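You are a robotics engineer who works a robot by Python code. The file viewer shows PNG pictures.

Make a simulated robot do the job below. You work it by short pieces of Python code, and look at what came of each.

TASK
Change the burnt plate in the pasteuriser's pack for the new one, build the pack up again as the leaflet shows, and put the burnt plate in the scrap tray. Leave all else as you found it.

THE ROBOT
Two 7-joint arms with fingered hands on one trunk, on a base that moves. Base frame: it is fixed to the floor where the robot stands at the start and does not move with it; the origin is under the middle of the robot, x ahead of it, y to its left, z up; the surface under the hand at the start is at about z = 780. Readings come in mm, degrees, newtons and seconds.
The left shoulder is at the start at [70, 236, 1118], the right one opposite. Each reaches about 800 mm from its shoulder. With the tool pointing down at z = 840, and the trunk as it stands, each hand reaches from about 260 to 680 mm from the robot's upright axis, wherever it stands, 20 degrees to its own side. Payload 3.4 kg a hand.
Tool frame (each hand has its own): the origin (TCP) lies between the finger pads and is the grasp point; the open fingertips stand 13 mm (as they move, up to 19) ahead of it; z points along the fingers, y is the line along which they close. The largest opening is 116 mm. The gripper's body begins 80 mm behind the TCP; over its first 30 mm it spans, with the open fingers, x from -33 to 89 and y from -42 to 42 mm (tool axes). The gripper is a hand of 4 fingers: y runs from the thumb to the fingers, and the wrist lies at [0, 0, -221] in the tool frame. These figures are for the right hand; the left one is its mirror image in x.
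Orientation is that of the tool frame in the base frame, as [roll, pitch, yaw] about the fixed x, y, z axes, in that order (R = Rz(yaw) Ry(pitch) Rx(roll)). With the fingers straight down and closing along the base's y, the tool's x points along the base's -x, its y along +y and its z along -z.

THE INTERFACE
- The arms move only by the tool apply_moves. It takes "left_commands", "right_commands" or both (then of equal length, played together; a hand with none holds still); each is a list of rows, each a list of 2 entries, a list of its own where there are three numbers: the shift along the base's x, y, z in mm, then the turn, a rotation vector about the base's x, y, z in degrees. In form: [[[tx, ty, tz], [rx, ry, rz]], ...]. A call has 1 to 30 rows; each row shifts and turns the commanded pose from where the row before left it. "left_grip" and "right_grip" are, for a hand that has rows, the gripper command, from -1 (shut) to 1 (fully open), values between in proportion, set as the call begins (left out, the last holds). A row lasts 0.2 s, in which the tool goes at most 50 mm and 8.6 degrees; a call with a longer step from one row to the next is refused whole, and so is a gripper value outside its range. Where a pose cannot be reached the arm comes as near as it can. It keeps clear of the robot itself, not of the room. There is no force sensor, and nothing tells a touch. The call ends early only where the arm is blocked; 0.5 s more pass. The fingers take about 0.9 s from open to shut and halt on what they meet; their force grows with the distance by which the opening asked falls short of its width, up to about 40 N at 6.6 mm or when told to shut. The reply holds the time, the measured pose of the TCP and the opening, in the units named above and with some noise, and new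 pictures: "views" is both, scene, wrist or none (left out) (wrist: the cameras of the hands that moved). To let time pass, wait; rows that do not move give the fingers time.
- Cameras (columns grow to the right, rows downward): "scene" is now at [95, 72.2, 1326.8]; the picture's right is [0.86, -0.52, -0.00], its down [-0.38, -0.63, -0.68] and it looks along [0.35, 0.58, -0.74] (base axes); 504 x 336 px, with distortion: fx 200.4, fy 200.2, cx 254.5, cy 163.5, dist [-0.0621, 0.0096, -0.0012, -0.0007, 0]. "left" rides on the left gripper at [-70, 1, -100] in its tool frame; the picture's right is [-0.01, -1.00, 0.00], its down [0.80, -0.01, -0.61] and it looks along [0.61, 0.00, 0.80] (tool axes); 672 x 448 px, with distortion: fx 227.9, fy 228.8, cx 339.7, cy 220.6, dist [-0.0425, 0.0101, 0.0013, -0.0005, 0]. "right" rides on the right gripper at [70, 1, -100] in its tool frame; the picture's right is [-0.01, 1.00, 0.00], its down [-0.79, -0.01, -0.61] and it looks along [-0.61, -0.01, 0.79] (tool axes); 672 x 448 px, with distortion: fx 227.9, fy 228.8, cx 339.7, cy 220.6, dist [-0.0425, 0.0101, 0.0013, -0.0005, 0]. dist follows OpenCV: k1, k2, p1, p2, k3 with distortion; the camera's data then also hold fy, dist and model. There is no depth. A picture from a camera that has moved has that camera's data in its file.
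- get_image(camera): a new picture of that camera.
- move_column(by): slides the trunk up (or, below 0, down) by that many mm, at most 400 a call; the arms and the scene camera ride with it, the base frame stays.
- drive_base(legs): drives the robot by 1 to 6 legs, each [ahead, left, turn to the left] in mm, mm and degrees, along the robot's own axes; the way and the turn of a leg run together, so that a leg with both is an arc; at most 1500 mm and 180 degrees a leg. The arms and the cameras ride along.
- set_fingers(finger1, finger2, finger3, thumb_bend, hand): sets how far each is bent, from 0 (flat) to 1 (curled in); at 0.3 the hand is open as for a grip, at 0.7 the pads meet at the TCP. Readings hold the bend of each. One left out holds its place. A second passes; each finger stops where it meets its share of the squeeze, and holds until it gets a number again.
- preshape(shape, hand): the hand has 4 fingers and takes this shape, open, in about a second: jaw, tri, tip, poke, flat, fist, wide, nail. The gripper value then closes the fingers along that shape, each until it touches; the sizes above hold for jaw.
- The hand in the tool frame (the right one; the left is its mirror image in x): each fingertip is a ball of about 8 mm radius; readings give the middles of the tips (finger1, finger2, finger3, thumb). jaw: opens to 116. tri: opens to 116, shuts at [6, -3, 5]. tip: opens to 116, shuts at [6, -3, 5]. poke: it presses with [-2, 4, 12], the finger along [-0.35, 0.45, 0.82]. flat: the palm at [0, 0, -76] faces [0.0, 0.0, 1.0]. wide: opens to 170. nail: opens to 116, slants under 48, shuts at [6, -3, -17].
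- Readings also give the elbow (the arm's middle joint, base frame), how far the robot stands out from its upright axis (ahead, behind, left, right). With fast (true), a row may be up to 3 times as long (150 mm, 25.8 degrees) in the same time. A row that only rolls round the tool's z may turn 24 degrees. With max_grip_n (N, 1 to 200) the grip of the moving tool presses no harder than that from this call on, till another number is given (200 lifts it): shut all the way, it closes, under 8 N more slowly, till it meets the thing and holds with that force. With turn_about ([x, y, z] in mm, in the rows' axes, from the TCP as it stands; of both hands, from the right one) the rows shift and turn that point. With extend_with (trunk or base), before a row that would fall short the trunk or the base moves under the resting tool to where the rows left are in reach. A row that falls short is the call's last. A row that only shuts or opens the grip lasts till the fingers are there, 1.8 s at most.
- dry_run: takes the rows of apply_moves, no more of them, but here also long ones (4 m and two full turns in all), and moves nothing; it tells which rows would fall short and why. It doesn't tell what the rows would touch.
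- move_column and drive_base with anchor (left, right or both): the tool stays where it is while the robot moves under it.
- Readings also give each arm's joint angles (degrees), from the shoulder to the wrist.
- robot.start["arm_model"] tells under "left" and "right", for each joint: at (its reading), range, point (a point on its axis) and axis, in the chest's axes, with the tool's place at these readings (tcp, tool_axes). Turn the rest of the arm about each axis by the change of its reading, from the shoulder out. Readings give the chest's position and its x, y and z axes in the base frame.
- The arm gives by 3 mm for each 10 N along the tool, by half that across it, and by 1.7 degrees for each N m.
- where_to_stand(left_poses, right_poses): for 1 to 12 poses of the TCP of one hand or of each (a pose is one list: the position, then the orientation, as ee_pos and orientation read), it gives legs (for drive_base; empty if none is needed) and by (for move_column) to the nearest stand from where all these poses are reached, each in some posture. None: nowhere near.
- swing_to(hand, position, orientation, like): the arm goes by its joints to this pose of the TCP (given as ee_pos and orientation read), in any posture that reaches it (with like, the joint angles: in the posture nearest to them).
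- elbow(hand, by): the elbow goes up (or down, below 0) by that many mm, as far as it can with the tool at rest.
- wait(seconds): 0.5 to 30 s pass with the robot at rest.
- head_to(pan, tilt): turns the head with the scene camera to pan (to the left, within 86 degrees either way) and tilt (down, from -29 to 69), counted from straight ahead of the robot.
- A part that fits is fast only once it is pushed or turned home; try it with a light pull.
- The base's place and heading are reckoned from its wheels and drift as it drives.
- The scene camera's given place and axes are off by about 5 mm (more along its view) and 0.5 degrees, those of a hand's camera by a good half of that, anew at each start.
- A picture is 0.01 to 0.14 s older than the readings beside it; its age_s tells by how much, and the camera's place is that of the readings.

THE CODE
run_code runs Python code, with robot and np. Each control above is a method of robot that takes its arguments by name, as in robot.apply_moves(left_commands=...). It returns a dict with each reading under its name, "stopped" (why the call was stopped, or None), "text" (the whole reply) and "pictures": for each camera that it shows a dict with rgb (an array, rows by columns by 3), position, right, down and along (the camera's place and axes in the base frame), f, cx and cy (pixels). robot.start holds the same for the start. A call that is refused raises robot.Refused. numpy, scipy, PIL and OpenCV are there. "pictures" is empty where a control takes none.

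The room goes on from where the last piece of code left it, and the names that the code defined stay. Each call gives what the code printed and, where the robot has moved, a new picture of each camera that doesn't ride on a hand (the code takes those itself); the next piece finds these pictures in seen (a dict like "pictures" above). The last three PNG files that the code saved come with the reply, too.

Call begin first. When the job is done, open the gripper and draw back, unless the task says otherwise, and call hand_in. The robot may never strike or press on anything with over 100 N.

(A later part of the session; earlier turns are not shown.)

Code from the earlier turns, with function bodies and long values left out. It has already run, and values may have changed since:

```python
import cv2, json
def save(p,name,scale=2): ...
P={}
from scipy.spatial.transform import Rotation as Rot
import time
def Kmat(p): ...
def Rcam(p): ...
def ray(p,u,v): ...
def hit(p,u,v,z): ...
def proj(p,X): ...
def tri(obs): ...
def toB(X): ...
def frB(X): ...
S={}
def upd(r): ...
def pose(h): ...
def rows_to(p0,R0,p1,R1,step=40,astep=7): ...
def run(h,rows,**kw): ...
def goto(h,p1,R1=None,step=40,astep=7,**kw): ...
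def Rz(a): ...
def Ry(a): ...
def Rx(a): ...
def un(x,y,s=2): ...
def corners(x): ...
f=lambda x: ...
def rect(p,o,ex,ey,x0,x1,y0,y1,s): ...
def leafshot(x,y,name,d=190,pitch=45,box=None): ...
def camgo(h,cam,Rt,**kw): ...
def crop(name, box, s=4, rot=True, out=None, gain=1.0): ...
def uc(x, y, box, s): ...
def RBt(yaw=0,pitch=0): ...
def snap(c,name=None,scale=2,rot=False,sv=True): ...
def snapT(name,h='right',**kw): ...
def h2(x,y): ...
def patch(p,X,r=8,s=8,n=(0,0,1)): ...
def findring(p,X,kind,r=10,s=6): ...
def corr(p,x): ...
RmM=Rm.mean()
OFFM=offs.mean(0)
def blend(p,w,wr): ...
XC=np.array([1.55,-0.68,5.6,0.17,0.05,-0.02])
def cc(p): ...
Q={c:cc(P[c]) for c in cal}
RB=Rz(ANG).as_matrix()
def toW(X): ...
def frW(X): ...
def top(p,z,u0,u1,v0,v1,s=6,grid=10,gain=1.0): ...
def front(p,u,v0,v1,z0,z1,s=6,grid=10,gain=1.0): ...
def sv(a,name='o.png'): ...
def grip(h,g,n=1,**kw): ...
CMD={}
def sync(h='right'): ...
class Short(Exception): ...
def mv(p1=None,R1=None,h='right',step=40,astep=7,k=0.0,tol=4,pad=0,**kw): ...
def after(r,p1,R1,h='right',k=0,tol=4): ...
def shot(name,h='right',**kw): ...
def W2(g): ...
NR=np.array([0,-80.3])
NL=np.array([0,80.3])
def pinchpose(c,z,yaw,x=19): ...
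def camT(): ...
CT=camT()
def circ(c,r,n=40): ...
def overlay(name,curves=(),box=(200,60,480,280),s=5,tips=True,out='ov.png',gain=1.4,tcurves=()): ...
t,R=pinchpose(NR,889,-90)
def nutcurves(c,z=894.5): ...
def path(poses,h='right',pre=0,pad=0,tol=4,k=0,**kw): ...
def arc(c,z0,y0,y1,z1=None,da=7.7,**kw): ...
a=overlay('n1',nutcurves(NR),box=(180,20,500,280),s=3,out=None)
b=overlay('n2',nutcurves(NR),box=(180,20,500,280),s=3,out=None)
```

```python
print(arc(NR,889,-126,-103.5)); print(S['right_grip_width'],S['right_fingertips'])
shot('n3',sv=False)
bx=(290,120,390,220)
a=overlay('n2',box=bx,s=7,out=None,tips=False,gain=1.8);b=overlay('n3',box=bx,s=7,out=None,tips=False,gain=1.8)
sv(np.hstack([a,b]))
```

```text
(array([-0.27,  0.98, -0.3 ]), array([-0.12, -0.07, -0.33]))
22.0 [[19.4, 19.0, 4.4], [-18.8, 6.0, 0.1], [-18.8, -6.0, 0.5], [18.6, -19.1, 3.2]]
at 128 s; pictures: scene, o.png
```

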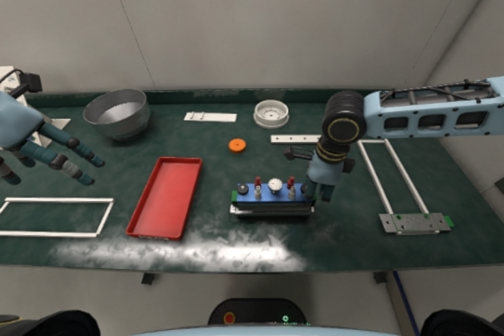

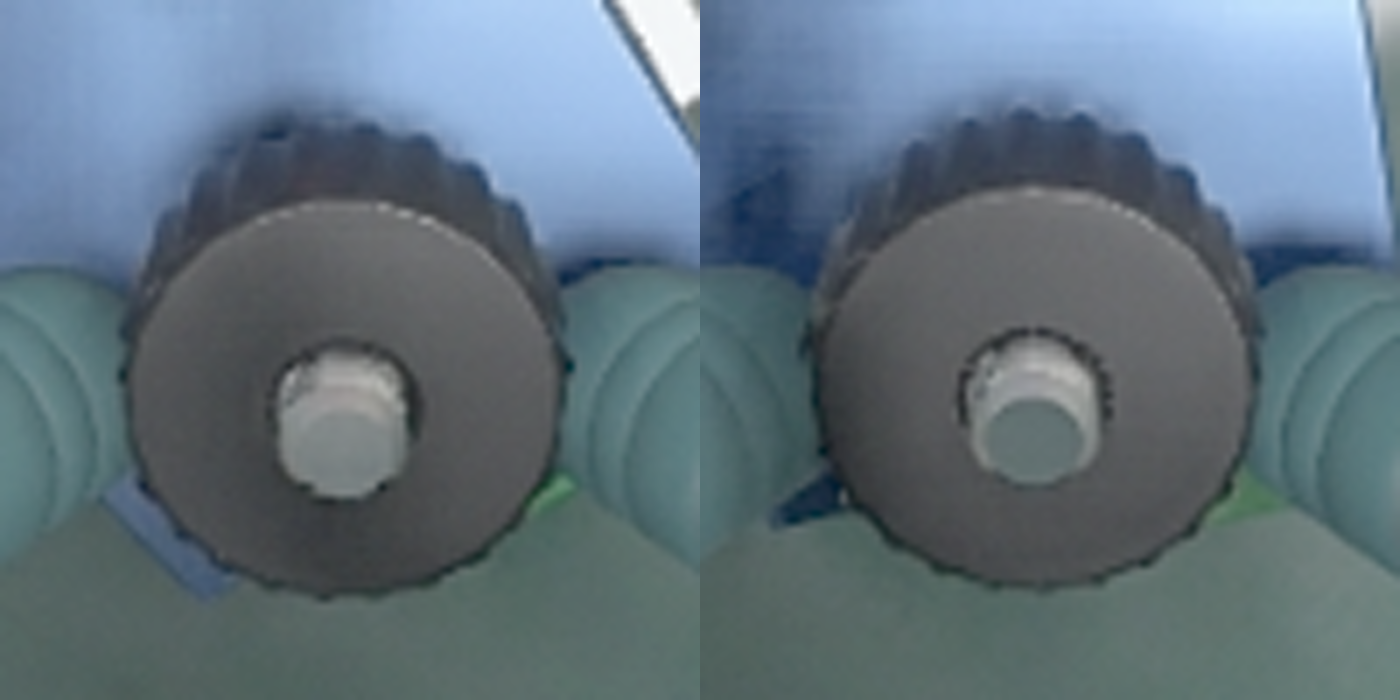

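```python
ims=[overlay('n3',box=bx,s=4,out=None,tips=False,gain=1.8)]
y=-103.5
for d in(5,5,5,15,19.5):
    e=arc(NR,889,y,y+d); y+=d; print(y,e,S['right_grip_width'],S['right_fingertips'][0],S['right_fingertips'][3])
    shot('n4',sv=False); ims.append(overlay('n4',box=bx,s=4,out=None,tips=False,gain=1.8))
sv(np.vstack([np.hstack(ims[:3]),np.hstack(ims[3:])]))
```

```text
-98.5 (array([-0.41,  0.42,  0.4 ]), array([-0.2 ,  0.03, -0.53])) 22.2 [19.4, 19.0, 4.4] [18.3, -18.7, 4.2]
-93.5 (array([-1.91,  0.42, -0.7 ]), array([-0.19,  0.11, -0.33])) 22.2 [19.4, 19.0, 4.4] [18.3, -18.7, 4.2]
-88.5 (array([-0.31,  0.29, -1.  ]), array([ 0.2 ,  0.1 , -0.53])) 22.3 [19.4, 19.0, 4.4] [18.3, -18.7, 4.2]
-73.5 (array([-0.26,  0.73,  0.  ]), array([ 0.16,  0.15, -0.23])) 22.2 [19.0, 20.9, 4.5] [18.3, -18.7, 4.2]
-54.0 (array([0.82, 0.41, 0.3 ]), array([-0.14,  0.02, -0.23])) 22.2 [18.8, 20.4, 4.2] [18.3, -18.7, 4.2]
at 132 s; pictures: scene, o.png
```

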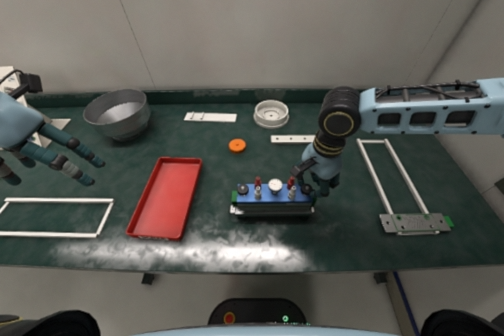

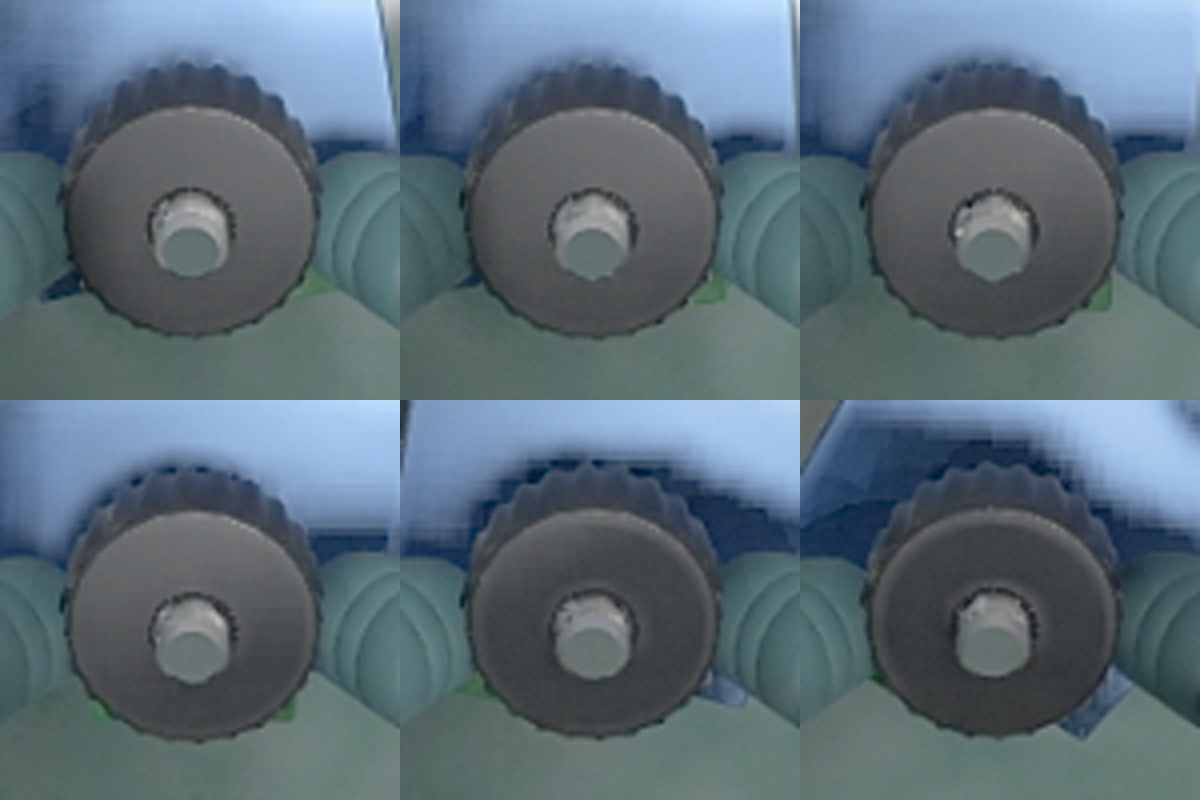

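```python
def stroke(c,z,yc,dirn=1,half=36,f=25,dz=0.0,pic=None):
    grip('right',W2(39))
    arc(c,z,yc+dirn*half,yc-dirn*half)
    grip('right',W2(18),max_grip_n=f)
    w=S['right_grip_width']
    if pic: shot(pic+'a',sv=False)
    e=arc(c,z,yc-dirn*half,yc+dirn*half,z1=z+dz)
    if pic: shot(pic,sv=False)
    return w,S['right_grip_width'],e
ims=[overlay('n4',box=bx,s=5,out=None,tips=False,gain=1.8)]
turns=72
for i in range(2):
    print(stroke(NR,889,-90,pic='n5')); turns+=72
    ims.append(overlay('n5',box=bx,s=5,out=None,tips=False,gain=1.8))
sv(np.hstack(ims))
```

```text
(23.4, 23.3, (array([0.14, 0.88, 0.3 ]), array([-0.18,  0.24,  0.07])))
(22.2, 20.8, (array([-0.61,  0.31, -0.4 ]), array([ 0.16,  0.12, -0.23])))
at 147 s; pictures: scene, o.png
```

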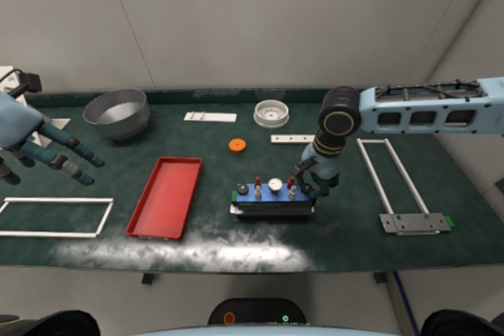

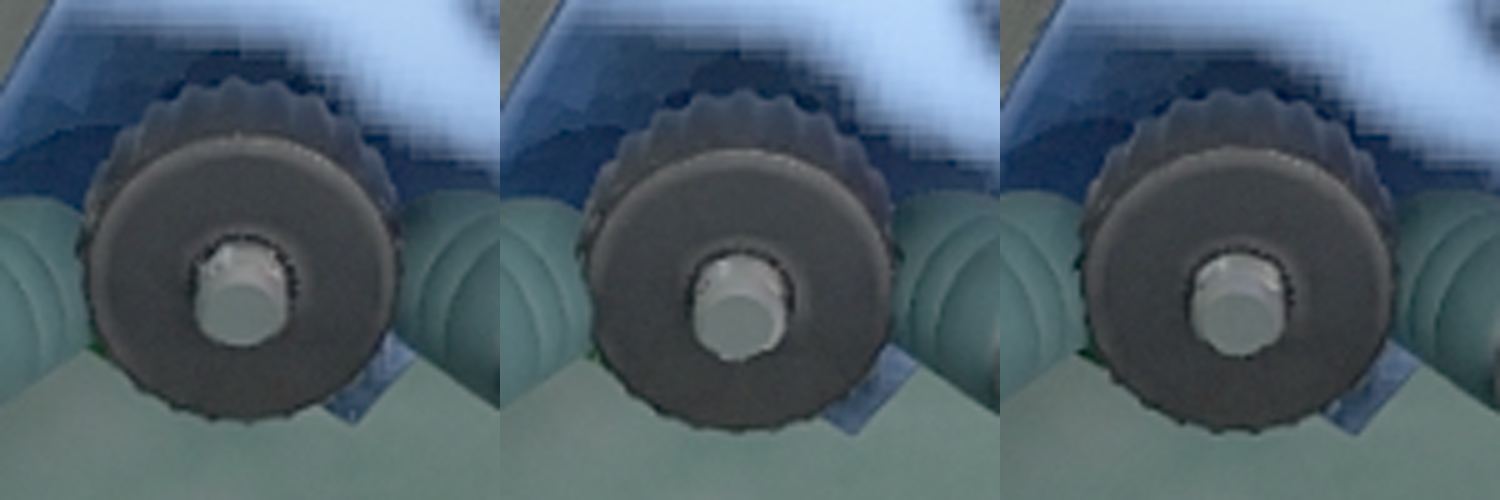

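```python
ims=[overlay('n4',box=bx,s=7,out=None,tips=False,gain=1.8)]
for i in range(5):
    print(stroke(NR,889.5,-90,pic='n5',f=18)); turns+=72
ims.append(overlay('n5',box=bx,s=7,out=None,tips=False,gain=1.8))
sv(np.hstack(ims));print(turns)
```

```text
(22.9, 21.3, (array([ 1.03,  0.12, -0.9 ]), array([-0.16, -0.12, -0.53])))
(23.0, 22.9, (array([-0.65,  0.76, -1.8 ]), array([-0.  ,  0.  , -0.23])))
(21.5, 21.2, (array([ 0.3 , -0.68, -0.3 ]), array([-0.08, -0.06, -0.13])))
(23.0, 21.2, (array([ 0.33,  1.67, -0.2 ]), array([-0.18,  0.24, -0.13])))
(22.2, 21.9, (array([ 1.43,  1.46, -0.3 ]), array([-0.06,  0.08, -0.13])))
576
at 187 s; pictures: scene, o.png
```

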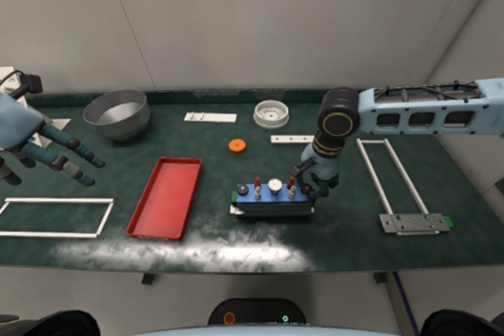

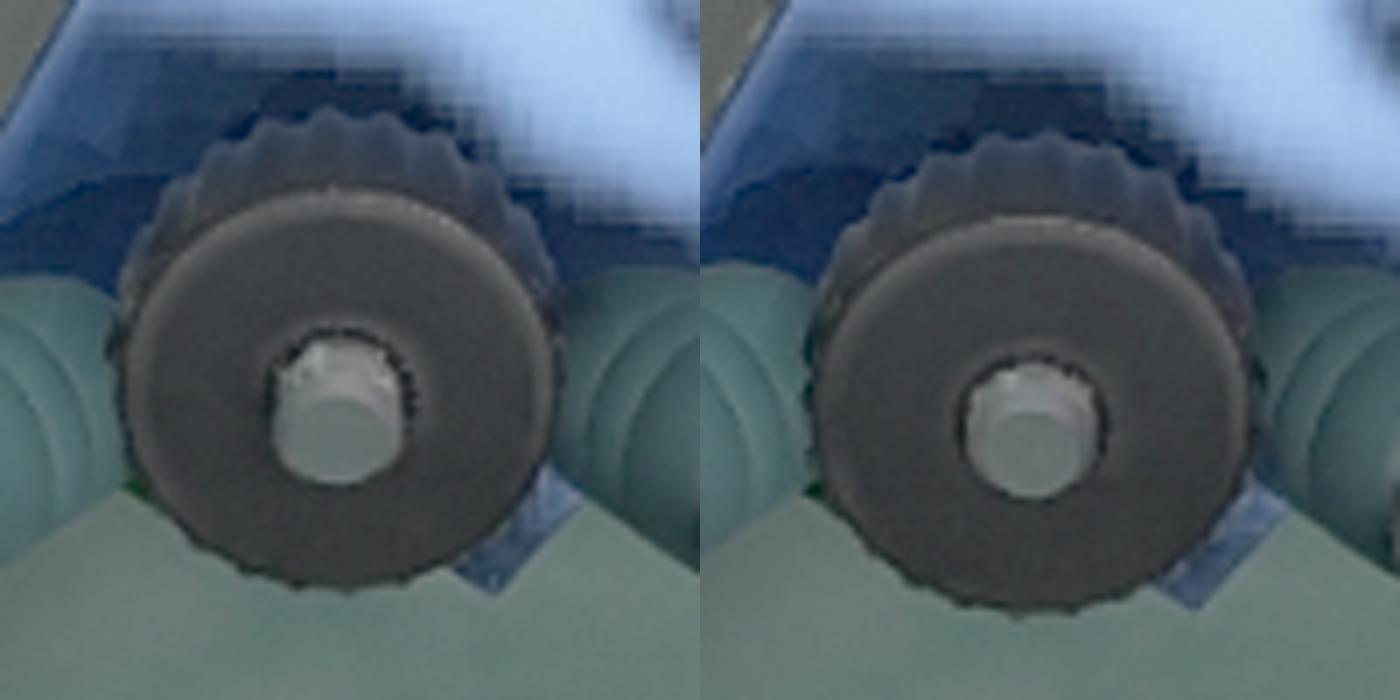

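```python
t,R=pinchpose(NR,892.5,-54); print(mv(t,R,step=1.5,tol=6))
shot('n6',sv=False);print(S['right_grip_width'],S['right_fingertips'])
sv(np.hstack([overlay(n,box=bx,s=7,out=None,tips=False,gain=1.8) for n in('n5','n6')]))
```

```text
(array([ 0.21,  0.21, -3.7 ]), array([-0.2 ,  0.1 , -0.13]))
21.7 [[18.5, 19.9, 5.2], [-19.0, 4.9, 0.4], [-19.0, -5.7, -0.2], [18.6, -19.4, 4.2]]
at 188 s; pictures: scene, o.png
```

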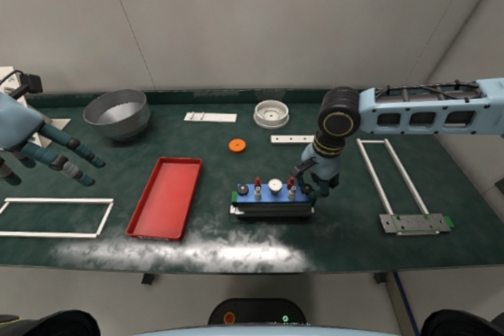

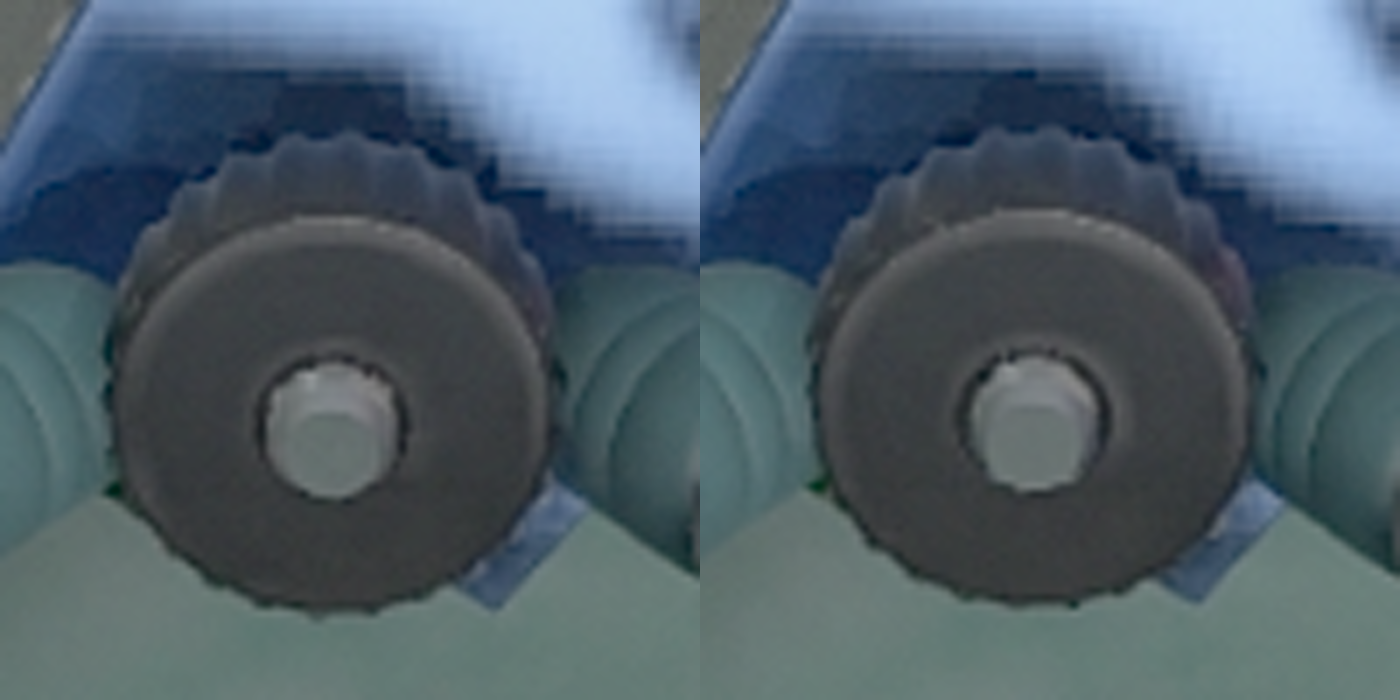

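```python
t,R=pinchpose(NR,890,-54); mv(t,R)
ims=[overlay('n5',box=bx,s=5,out=None,tips=False,gain=1.8)]
t0=time.time()
for j in range(2):
    for i in range(5):
        w=stroke(NR,890.5+j,-90,pic='n5' if i==4 else None,f=18,dz=0.4); turns+=72; print(w)
    ims.append(overlay('n5',box=bx,s=5,out=None,tips=False,gain=1.8))
sv(np.hstack(ims));print(turns,time.time()-t0)
```

```text
(23.1, 22.1, (array([-0.4 ,  0.87, -0.6 ]), array([-0.2 ,  0.1 , -0.13])))
(23.7, 23.0, (array([-0.67,  1.83, -0.5 ]), array([-0.18,  0.24,  0.17])))
(23.7, 21.9, (array([-0.08,  0.86, -1.7 ]), array([-0.04,  0.22, -0.33])))
(21.9, 21.8, (array([-0.71,  1.74, -2.7 ]), array([-0.14,  0.02, -0.13])))
(23.6, 23.4, (array([ 1.53,  0.03, -2.9 ]), array([ 0.2 , -0.1 , -0.33])))
(22.1, 21.2, (array([-0.01,  0.19, -2.3 ]), array([-0.06,  0.08, -0.23])))
(23.0, 22.0, (array([ 0.21, -0.64, -3.7 ]), array([-0.2 ,  0.1 , -0.03])))
time: 246.7
left_ee_pos: [188.1, 732.0, 1070.3]
left_orientation: [180.0, -0.1, -159.2]
left_grip_width: 115.8
left_shape: jaw
left_bend: [0.3, 0.3, 0.3, 0.3]
left_fingertips: [[-18.9, 66.0, 5.0], [19.5, 66.4, 4.4], [19.1, -65.1, 5.3], [-18.9, -65.7, 4.7]]
left_joint angles: [8.2, 99.9, 23.4, 124.6, -62.5, 109.2, -49.3]
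left_elbow: [-87.7, 800.6, 1180.9]
right_ee_pos: [419.8, 308.6, 891.9]
right_orientation: [-180.0, 0.3, 74.6]
right_grip_width: 37.9
right_shape: jaw
right_bend: [0.56, 0.57, 0.57, 0.57]
right_fingertips: [[19.8, 28.2, 4.9], [-19.2, 27.3, 4.7], [-18.2, -27.6, 5.2], [19.0, -27.0
Traceback (most recent call last):
  File "code32", line 4, in stroke
    arc(c,z,yc+dirn*half,yc-dirn*half)
    ~~~^^^^^^^^^^^^^^^^^^^^^^^^^^^^^^^
  File "code29", line 10, in arc
    return path([pinchpose(c,z0+(z1-z0)*i/n,y0+(y1-y0)*i/n) for i in range(1,n+1)],**kw)
  File "code29", line 7, in path
    return after(r,p0,R0,h,k,tol)
  File "code27", line 23, in after
    raise Short(f'err {RB.T@e} {ea}')
Short: err [-1.16  0.89 -4.2 ] [-0.29  0.08 -0.23]
at 247 s; pictures: scene
```

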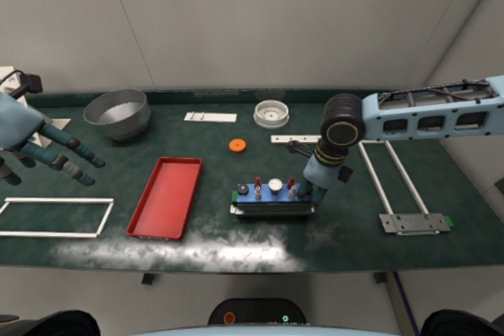

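```python
print(turns, toW(CMD['right'][0]), toW(sync()[0]))
CMD['right']=sync()
t,R=pinchpose(NR,891.5,-126); print(mv(t,R,k=0.5))
print(arc(NR,891.5,-126,-54,k=0.4))
shot('n6',sv=False)
sv(np.hstack([overlay(n,box=bx,s=7,out=None,tips=False,gain=1.8) for n in('n4','n6')]))
```

```text
1080 [-11.17 -95.67 896.1 ] [-11.45 -95.59 892.93]
(array([-0.39,  0.22,  1.07]), array([-0.24,  0.18, -0.23]))
(array([-0.09,  1.74, -0.42]), array([0.32, 0.24, 0.27]))
at 250 s; pictures: scene, o.png
```

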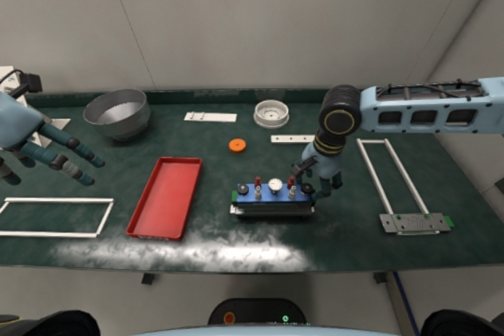

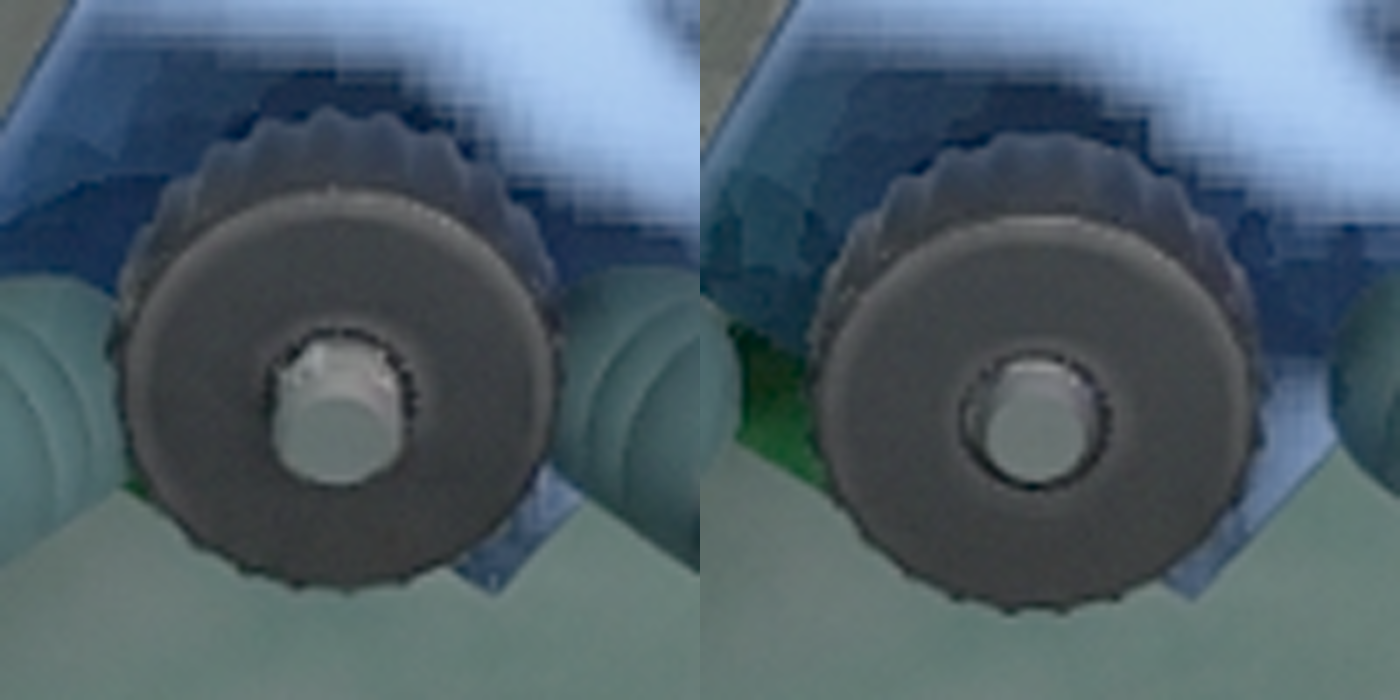

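```python
PITCH=1.25
def arcf(c,z0,y0,y1,z1=None,da=16,pre=0,k=0,tol=4.5,**kw):
    """arc with fast rows (free-air return stroke)"""
    n=int(np.ceil(abs(y1-y0)/da)); z1=z0 if z1 is None else z1
    p0,R0=CMD['right']; rows=[[[0,0,0],[0,0,0]]]*pre
    for i in range(1,n+1):
        t,R=pinchpose(c,z0+(z1-z0)*i/n,y0+(y1-y0)*i/n); p1=frW(t)
        rows=rows+[[list(p1-p0),list((R*R0.inv()).as_rotvec(degrees=True))]]; p0,R0=p1,R
    r=run('right',rows,fast=True,**kw)
    return after(r,p0,R0,'right',k,tol)
def curyaw(): 
    return (CMD['right'][1]*RBt(0).inv()).as_rotvec(degrees=True)[2]
def stroke(c,z,yc,dirn=1,half=39,f=15,pic=None,dz=None):
    if dz is None: dz=dirn*2*half/360*PITCH
    y=curyaw()
    e0=arcf(c,z,y,yc-dirn*half,pre=1,k=0.4,right_grip=W2(39))
    e=arc(c,z,yc-dirn*half,yc+dirn*half,z1=z+dz,pre=1,da=8.4,right_grip=W2(18),max_grip_n=f,tol=5)
    if pic: shot(pic,sv=False)
    return S['right_grip_width'],np.round(e0[0],1).tolist(),np.round(e[0],1).tolist()
TURN={'R':turns,'L':0}
def nutz(n): return 889+TURN[n]/360*PITCH
t0=time.time();s0=S['time']
for i in range(5):
    print(stroke(NR,nutz('R'),-90,pic='n6' if i==4 else None)); TURN['R']+=78
print(time.time()-t0, S['time']-s0)
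overlay('n6',nutcurves(NR,894.5+TURN['R']/360*PITCH),box=(200,20,500,280),s=4)
```

```text
(23.2, [0.4, 0.8, -0.9], [-0.6, 1.3, 1.0])
(22.8, [1.5, -1.0, 0.2], [0.1, -0.8, -0.6])
(21.1, [-0.3, -0.3, 0.8], [0.3, -1.7, -0.6])
(21.9, [0.1, -0.5, -1.4], [-0.1, 0.1, -0.9])
(22.1, [0.4, -1.1, -1.1], [0.9, -0.2, -0.5])
45.36384391784668 27.99999999999997
at 278 s; pictures: scene, ov.png
```

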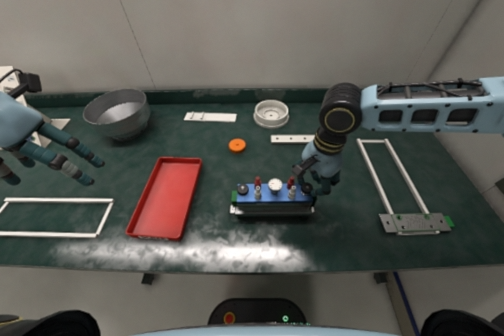

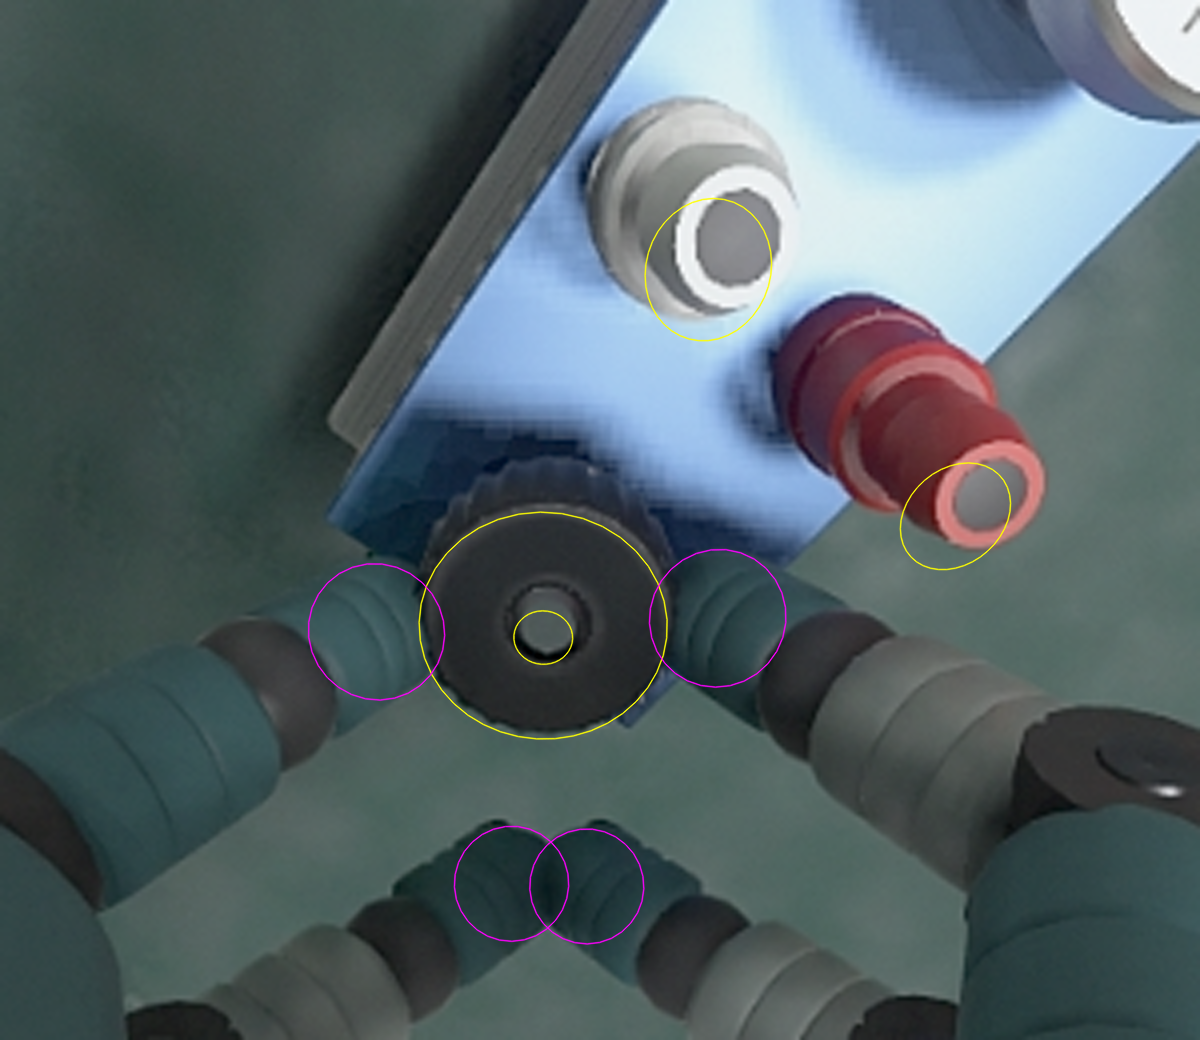

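```python
NEAR=['n0','n1','n3','n4','n5','n6']
for n in NEAR: P['k'+n]=P[n]
NEAR=['k'+n for n in NEAR]
def leave(c,z,yc,ztop=960):
    arcf(c,z,curyaw(),yc,pre=1,k=0.4,right_grip=W2(42))
    t,R=pinchpose(c,ztop,yc); mv(t,R,k=0.4)
leave(NR,nutz('R'),-90)
mv([0,0,975],RBt(0),astep=8.5,k=0.3)
t,R=pinchpose(NL,960,90); mv(t,R,astep=8.5,k=0.4); shot('kl0',sv=False)
t,R=pinchpose(NL,925,90); mv(t,R,k=0.4); shot('kl1',sv=False)
t,R=pinchpose(NL,889,90); print(mv(t,R,step=15,k=0.4)); shot('kl2',sv=False); print(S['right_joint angles'])
overlay('kl2',nutcurves(NL),box=(200,20,500,280),s=4)
```

```text
(array([-0.4 ,  0.83, -0.5 ]), array([ 0.  , -0.  ,  0.07]))
[99.4, 6.9, -99.8, 93.8, 98.7, -80.8, -94.6]
at 289 s; pictures: scene, ov.png
```

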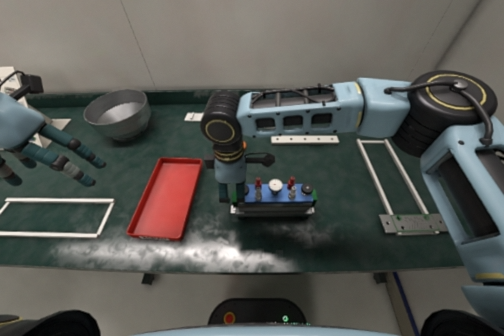

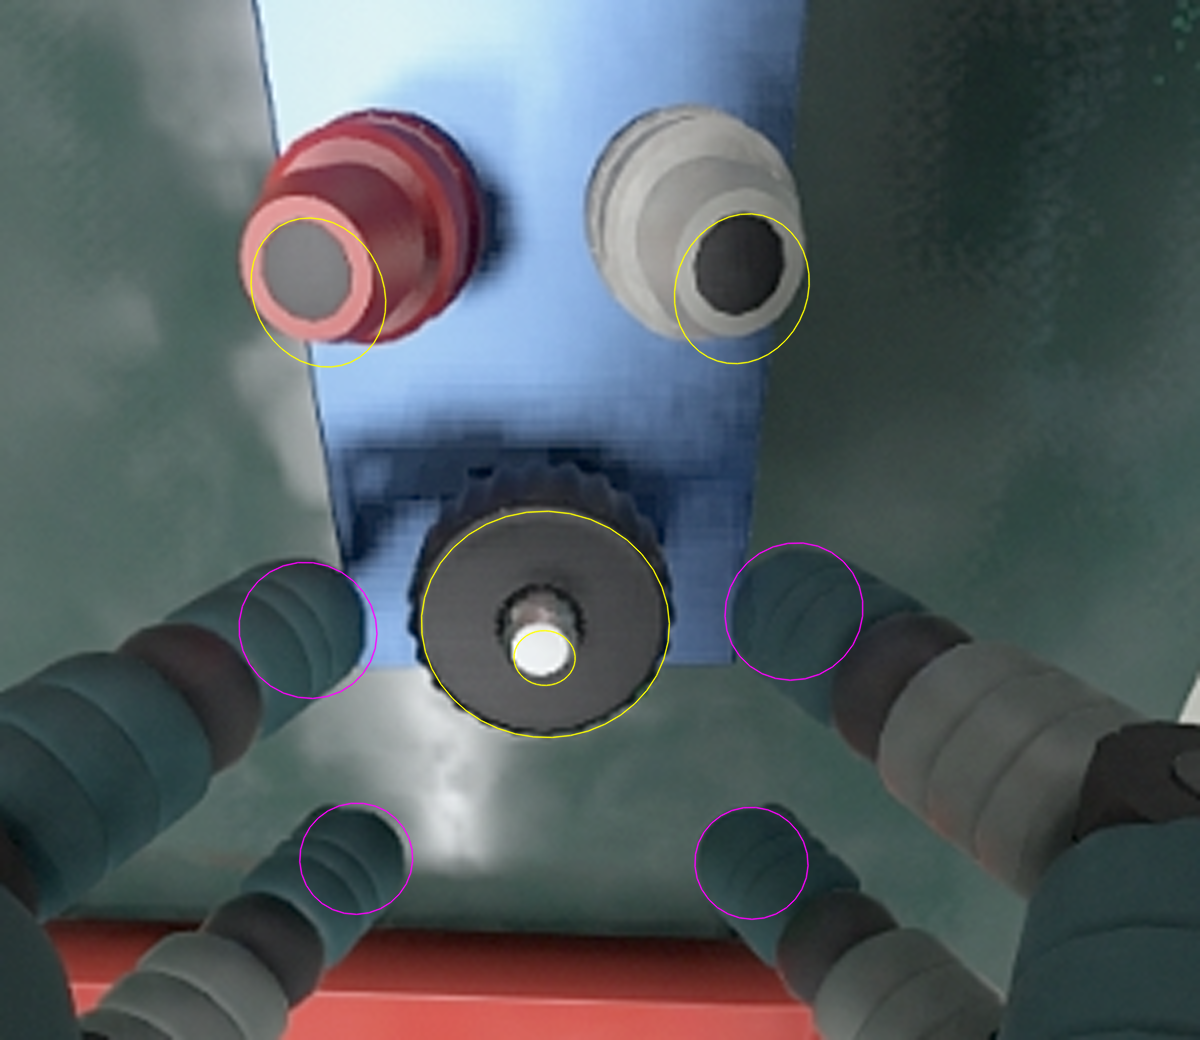

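```python
NR=np.array([0,-80.0]); NL=np.array([0,80.0])
ims=[overlay('kl2',box=bx,s=5,out=None,tips=False,gain=1.8)]
for i in range(19):
    w=stroke(NL,nutz('L'),90,f=30 if i<2 else 15,pic=f'kl{3+i}' if i in(0,9,18) else None); TURN['L']+=78
    if i in(0,9,18): print(w); ims.append(overlay(f'kl{3+i}',box=bx,s=5,out=None,tips=False,gain=1.8))
sv(np.hstack(ims)); print(TURN,S['right_joint angles'])
```

```text
(24.4, [-1.6, 0.8, -1.0], [-0.6, 1.2, 0.0])
(23.3, [-1.2, -0.0, -1.3], [-0.0, 0.7, -0.5])
(20.5, [0.5, 0.8, -0.5], [0.1, 1.3, -0.6])
{'R': 1470, 'L': 1482} [94.9, 8.8, -97.3, 97.2, 94.1, -83.0, -131.3]
at 397 s; pictures: scene, o.png
```

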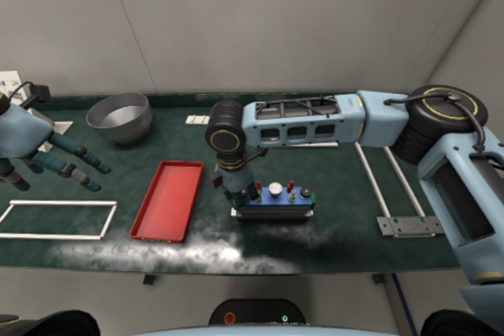

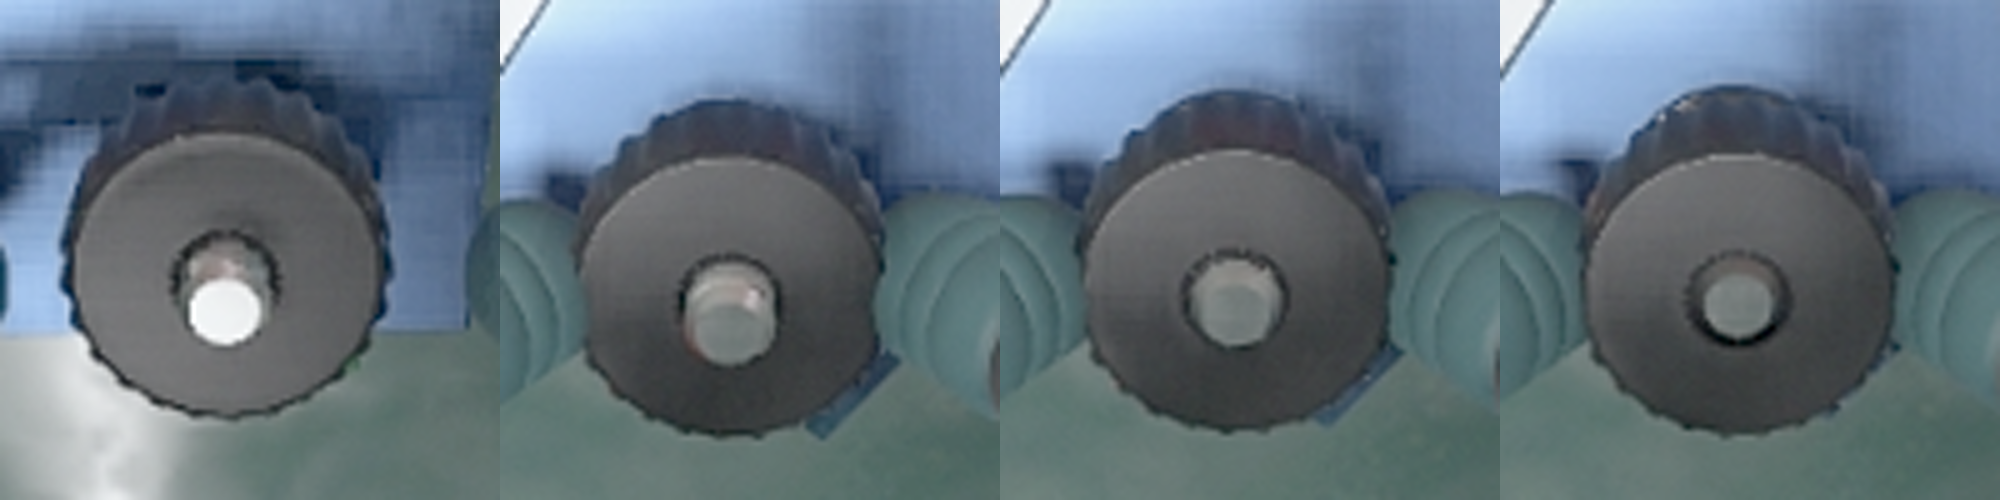

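```python
def pulltest(c,z,d=4):
    y=curyaw(); z0=toW(sync()[0])[2]
    t,R=pinchpose(c,z+d,y); mv(t,R,step=2,tol=9); z1=toW(sync()[0])[2]
    free=(z1-z0)>0.65*d
    if not free:
        t,R=pinchpose(c,z,y); mv(t,R,step=4,tol=9)
    return free,z1-z0
def unscrew(n,c,yc,blocks,per=5):
    ims=[]
    for b in range(blocks):
        for i in range(per):
            w=stroke(c,nutz(n),yc); TURN[n]+=78
        fr,dz=pulltest(c,nutz(n)); shot('n6',sv=False)
        print(TURN[n],round(nutz(n),1),w,fr,round(dz,1))
        ims.append(overlay('n6',box=(285,100,395,220),s=4,out=None,tips=False,gain=1.8))
        if fr: break
    sv(np.hstack(ims)); return fr
unscrew('L',NL,90,4)
```

```text
1872 895.5 (20.6, [-0.5, 1.1, -1.1], [0.4, 1.0, -0.4]) True 3.4
at 427 s; pictures: scene, o.png
```

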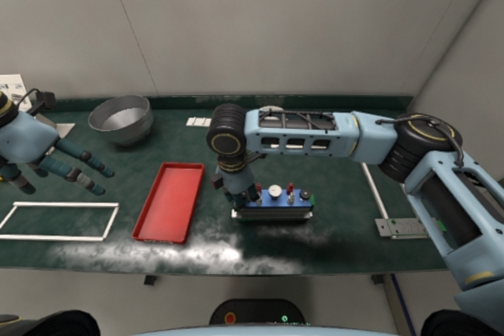

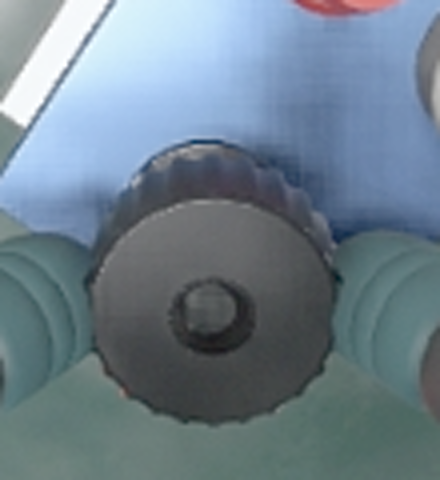

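```python
ims=[overlay('n6',box=(285,100,395,220),s=6,out=None,tips=False,gain=1.8)]
y=curyaw(); print(S['right_grip_width'],S['right_fingertips'],toW(sync()[0]))
t,R=pinchpose(NL,nutz('L')+7,y); print(mv(t,R,step=1.5,tol=9)); shot('n7',sv=False)
print(S['right_grip_width'],S['right_fingertips'],toW(sync()[0]))
ims.append(overlay('n7',box=(285,100,395,220),s=6,out=None,tips=False,gain=1.8)); sv(np.hstack(ims))
```

```text
20.6 [[18.7, 20.1, 4.5], [-18.8, 6.8, 1.2], [-18.9, -4.9, -0.5], [18.6, -19.3, 3.3]] [-12.02  95.24 902.72]
(array([-0.25,  0.32, -1.5 ]), array([-0.03,  0.36,  0.07]))
20.6 [[18.7, 20.1, 4.5], [-18.8, 6.8, 1.2], [-18.9, -4.9, -0.5], [18.6, -19.3, 3.3]] [-11.67  94.38 905.84]
at 428 s; pictures: scene, o.png
```

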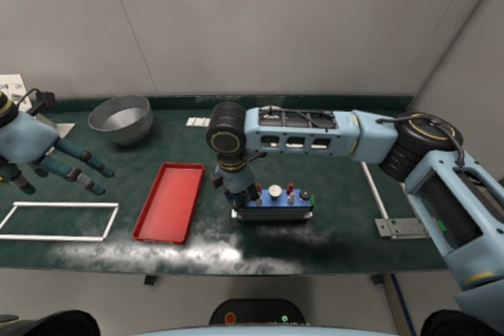

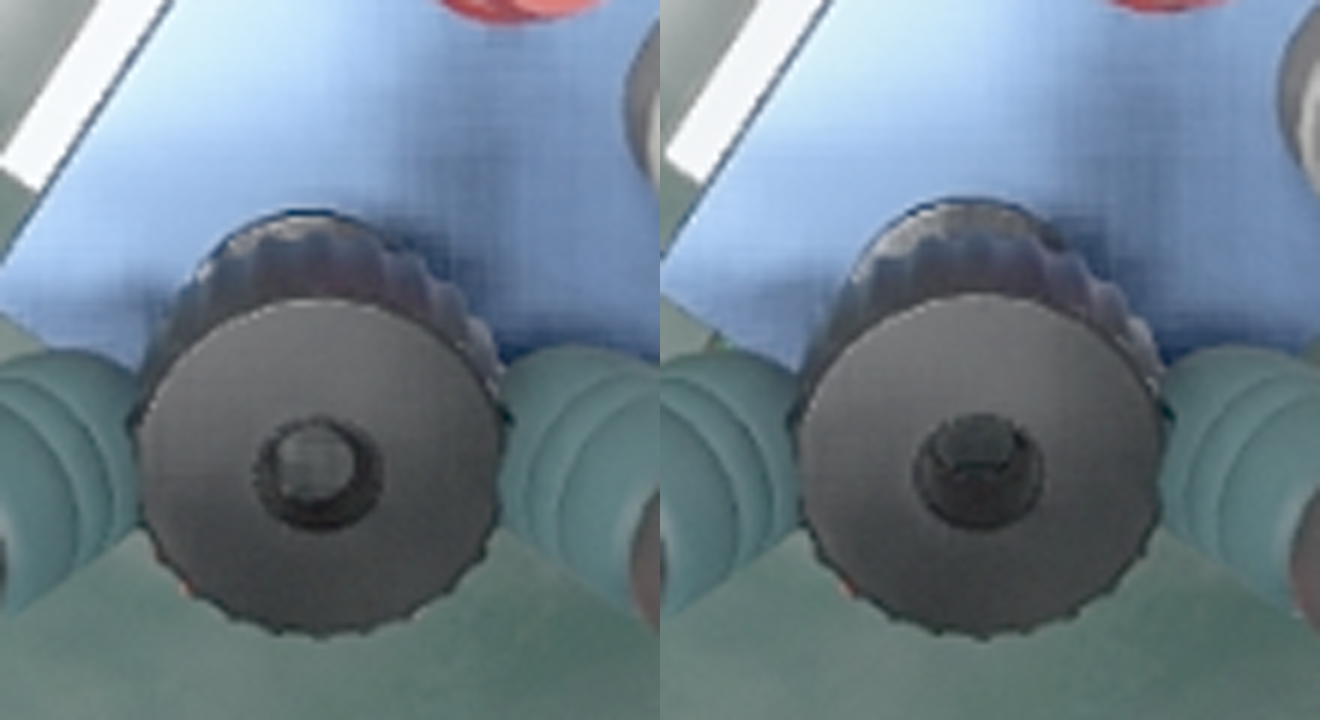

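```python
y=curyaw()
t,R=pinchpose(NL,922,y); print(mv(t,R,step=4,tol=6))
t,R=pinchpose(NL,950,y); print(mv(t,R,step=15,tol=6))
print(arc(NL,950,y,90,k=0.4)); shot('n7'); print(S['right_grip_width'])
```

```text
(array([-0.05, -1.14, -0.3 ]), array([-0.11,  0.3 ,  0.07]))
(array([-0.08, -0.92, -1.6 ]), array([-0.03,  0.36,  0.07]))
(array([-0.34,  0.12, -0.88]), array([-0.1 ,  0.2 ,  0.27]))
20.6
at 432 s; pictures: scene, n7.png
```

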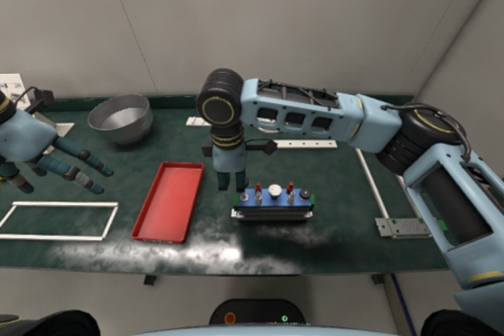

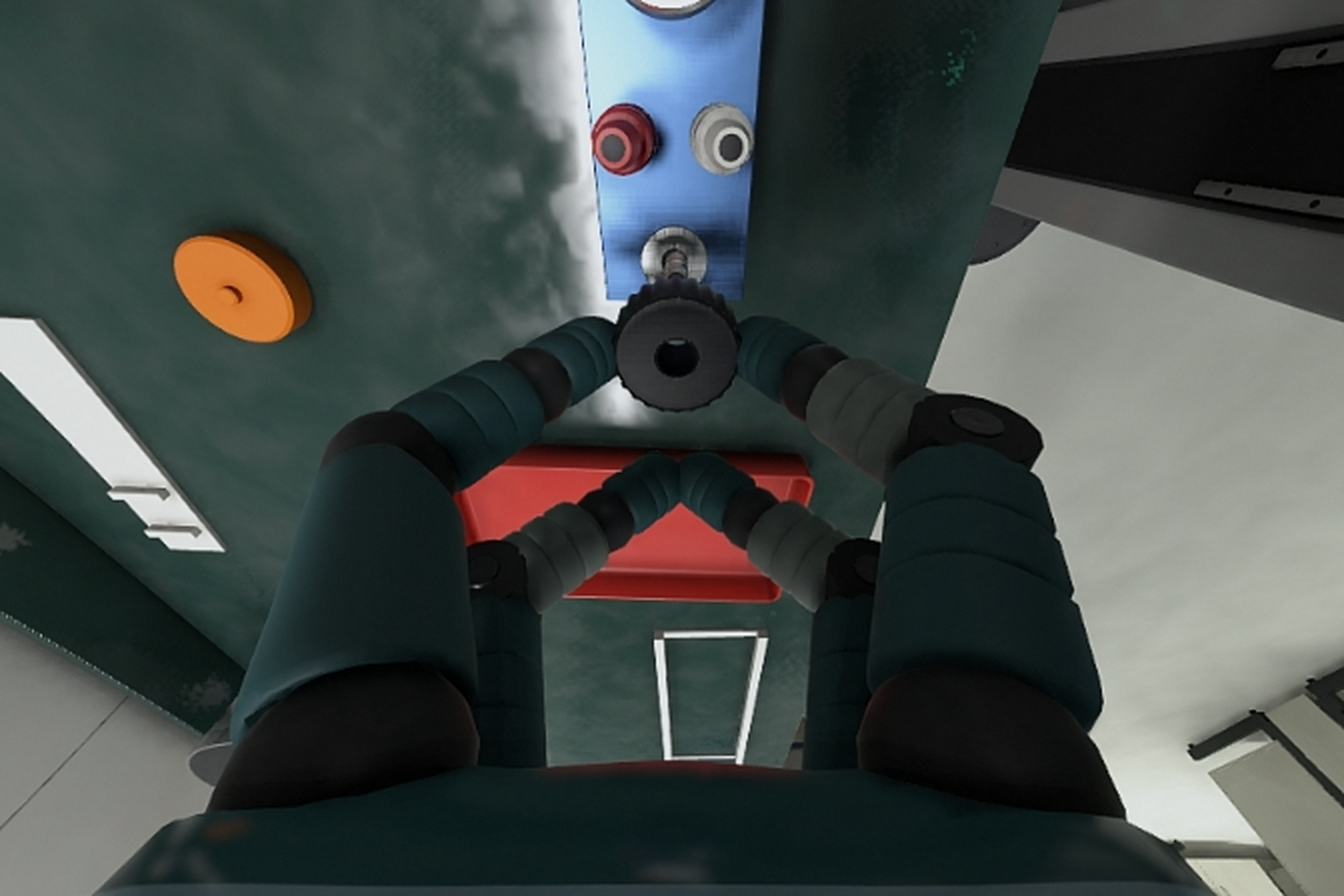

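```python
PARK={'L':np.array([100,150.]),'R':np.array([100,-150.])}
t,R=pinchpose(PARK['L'],950,90); print(mv(t,R,k=0.4))
t,R=pinchpose(PARK['L'],830,90); print(mv(t,R,step=25,k=0.5)); shot('b0')
t,R=pinchpose(PARK['L'],800,90); print(mv(t,R,step=10,k=0.5)); 
prev=None
for z in(798,796,795,794,793,792):
    t,R=pinchpose(PARK['L'],z,90); mv(t,R,tol=6); q=shot('b1',sv=False)
    g=cv2.cvtColor(q['rgb'],cv2.COLOR_RGB2GRAY).astype(np.float32)
    print(z,toW(sync()[0])[2]-4.6, None if prev is None else np.abs(g-prev)[:120].mean()); prev=g
shot('b1')
```

```text
(array([ 1.08, -1.05, -0.11]), array([ 0.1 , -0.  , -0.23]))
(array([-2.72,  0.49, -0.71]), array([ 0.  , -0.1 ,  0.17]))
(array([ 0.37, -0.81,  0.91]), array([ 0.  , -0.1 ,  0.17]))
798 798.7595553004088 None
796 796.1349743871596 8.238951
795 795.0393332180256 3.3634052
794 794.3596509214038 3.6256077
793 794.1237843366132 6.292287
792 792.3822621922822 2.9780009
at 440 s; pictures: scene, b0.png, b1.png
```

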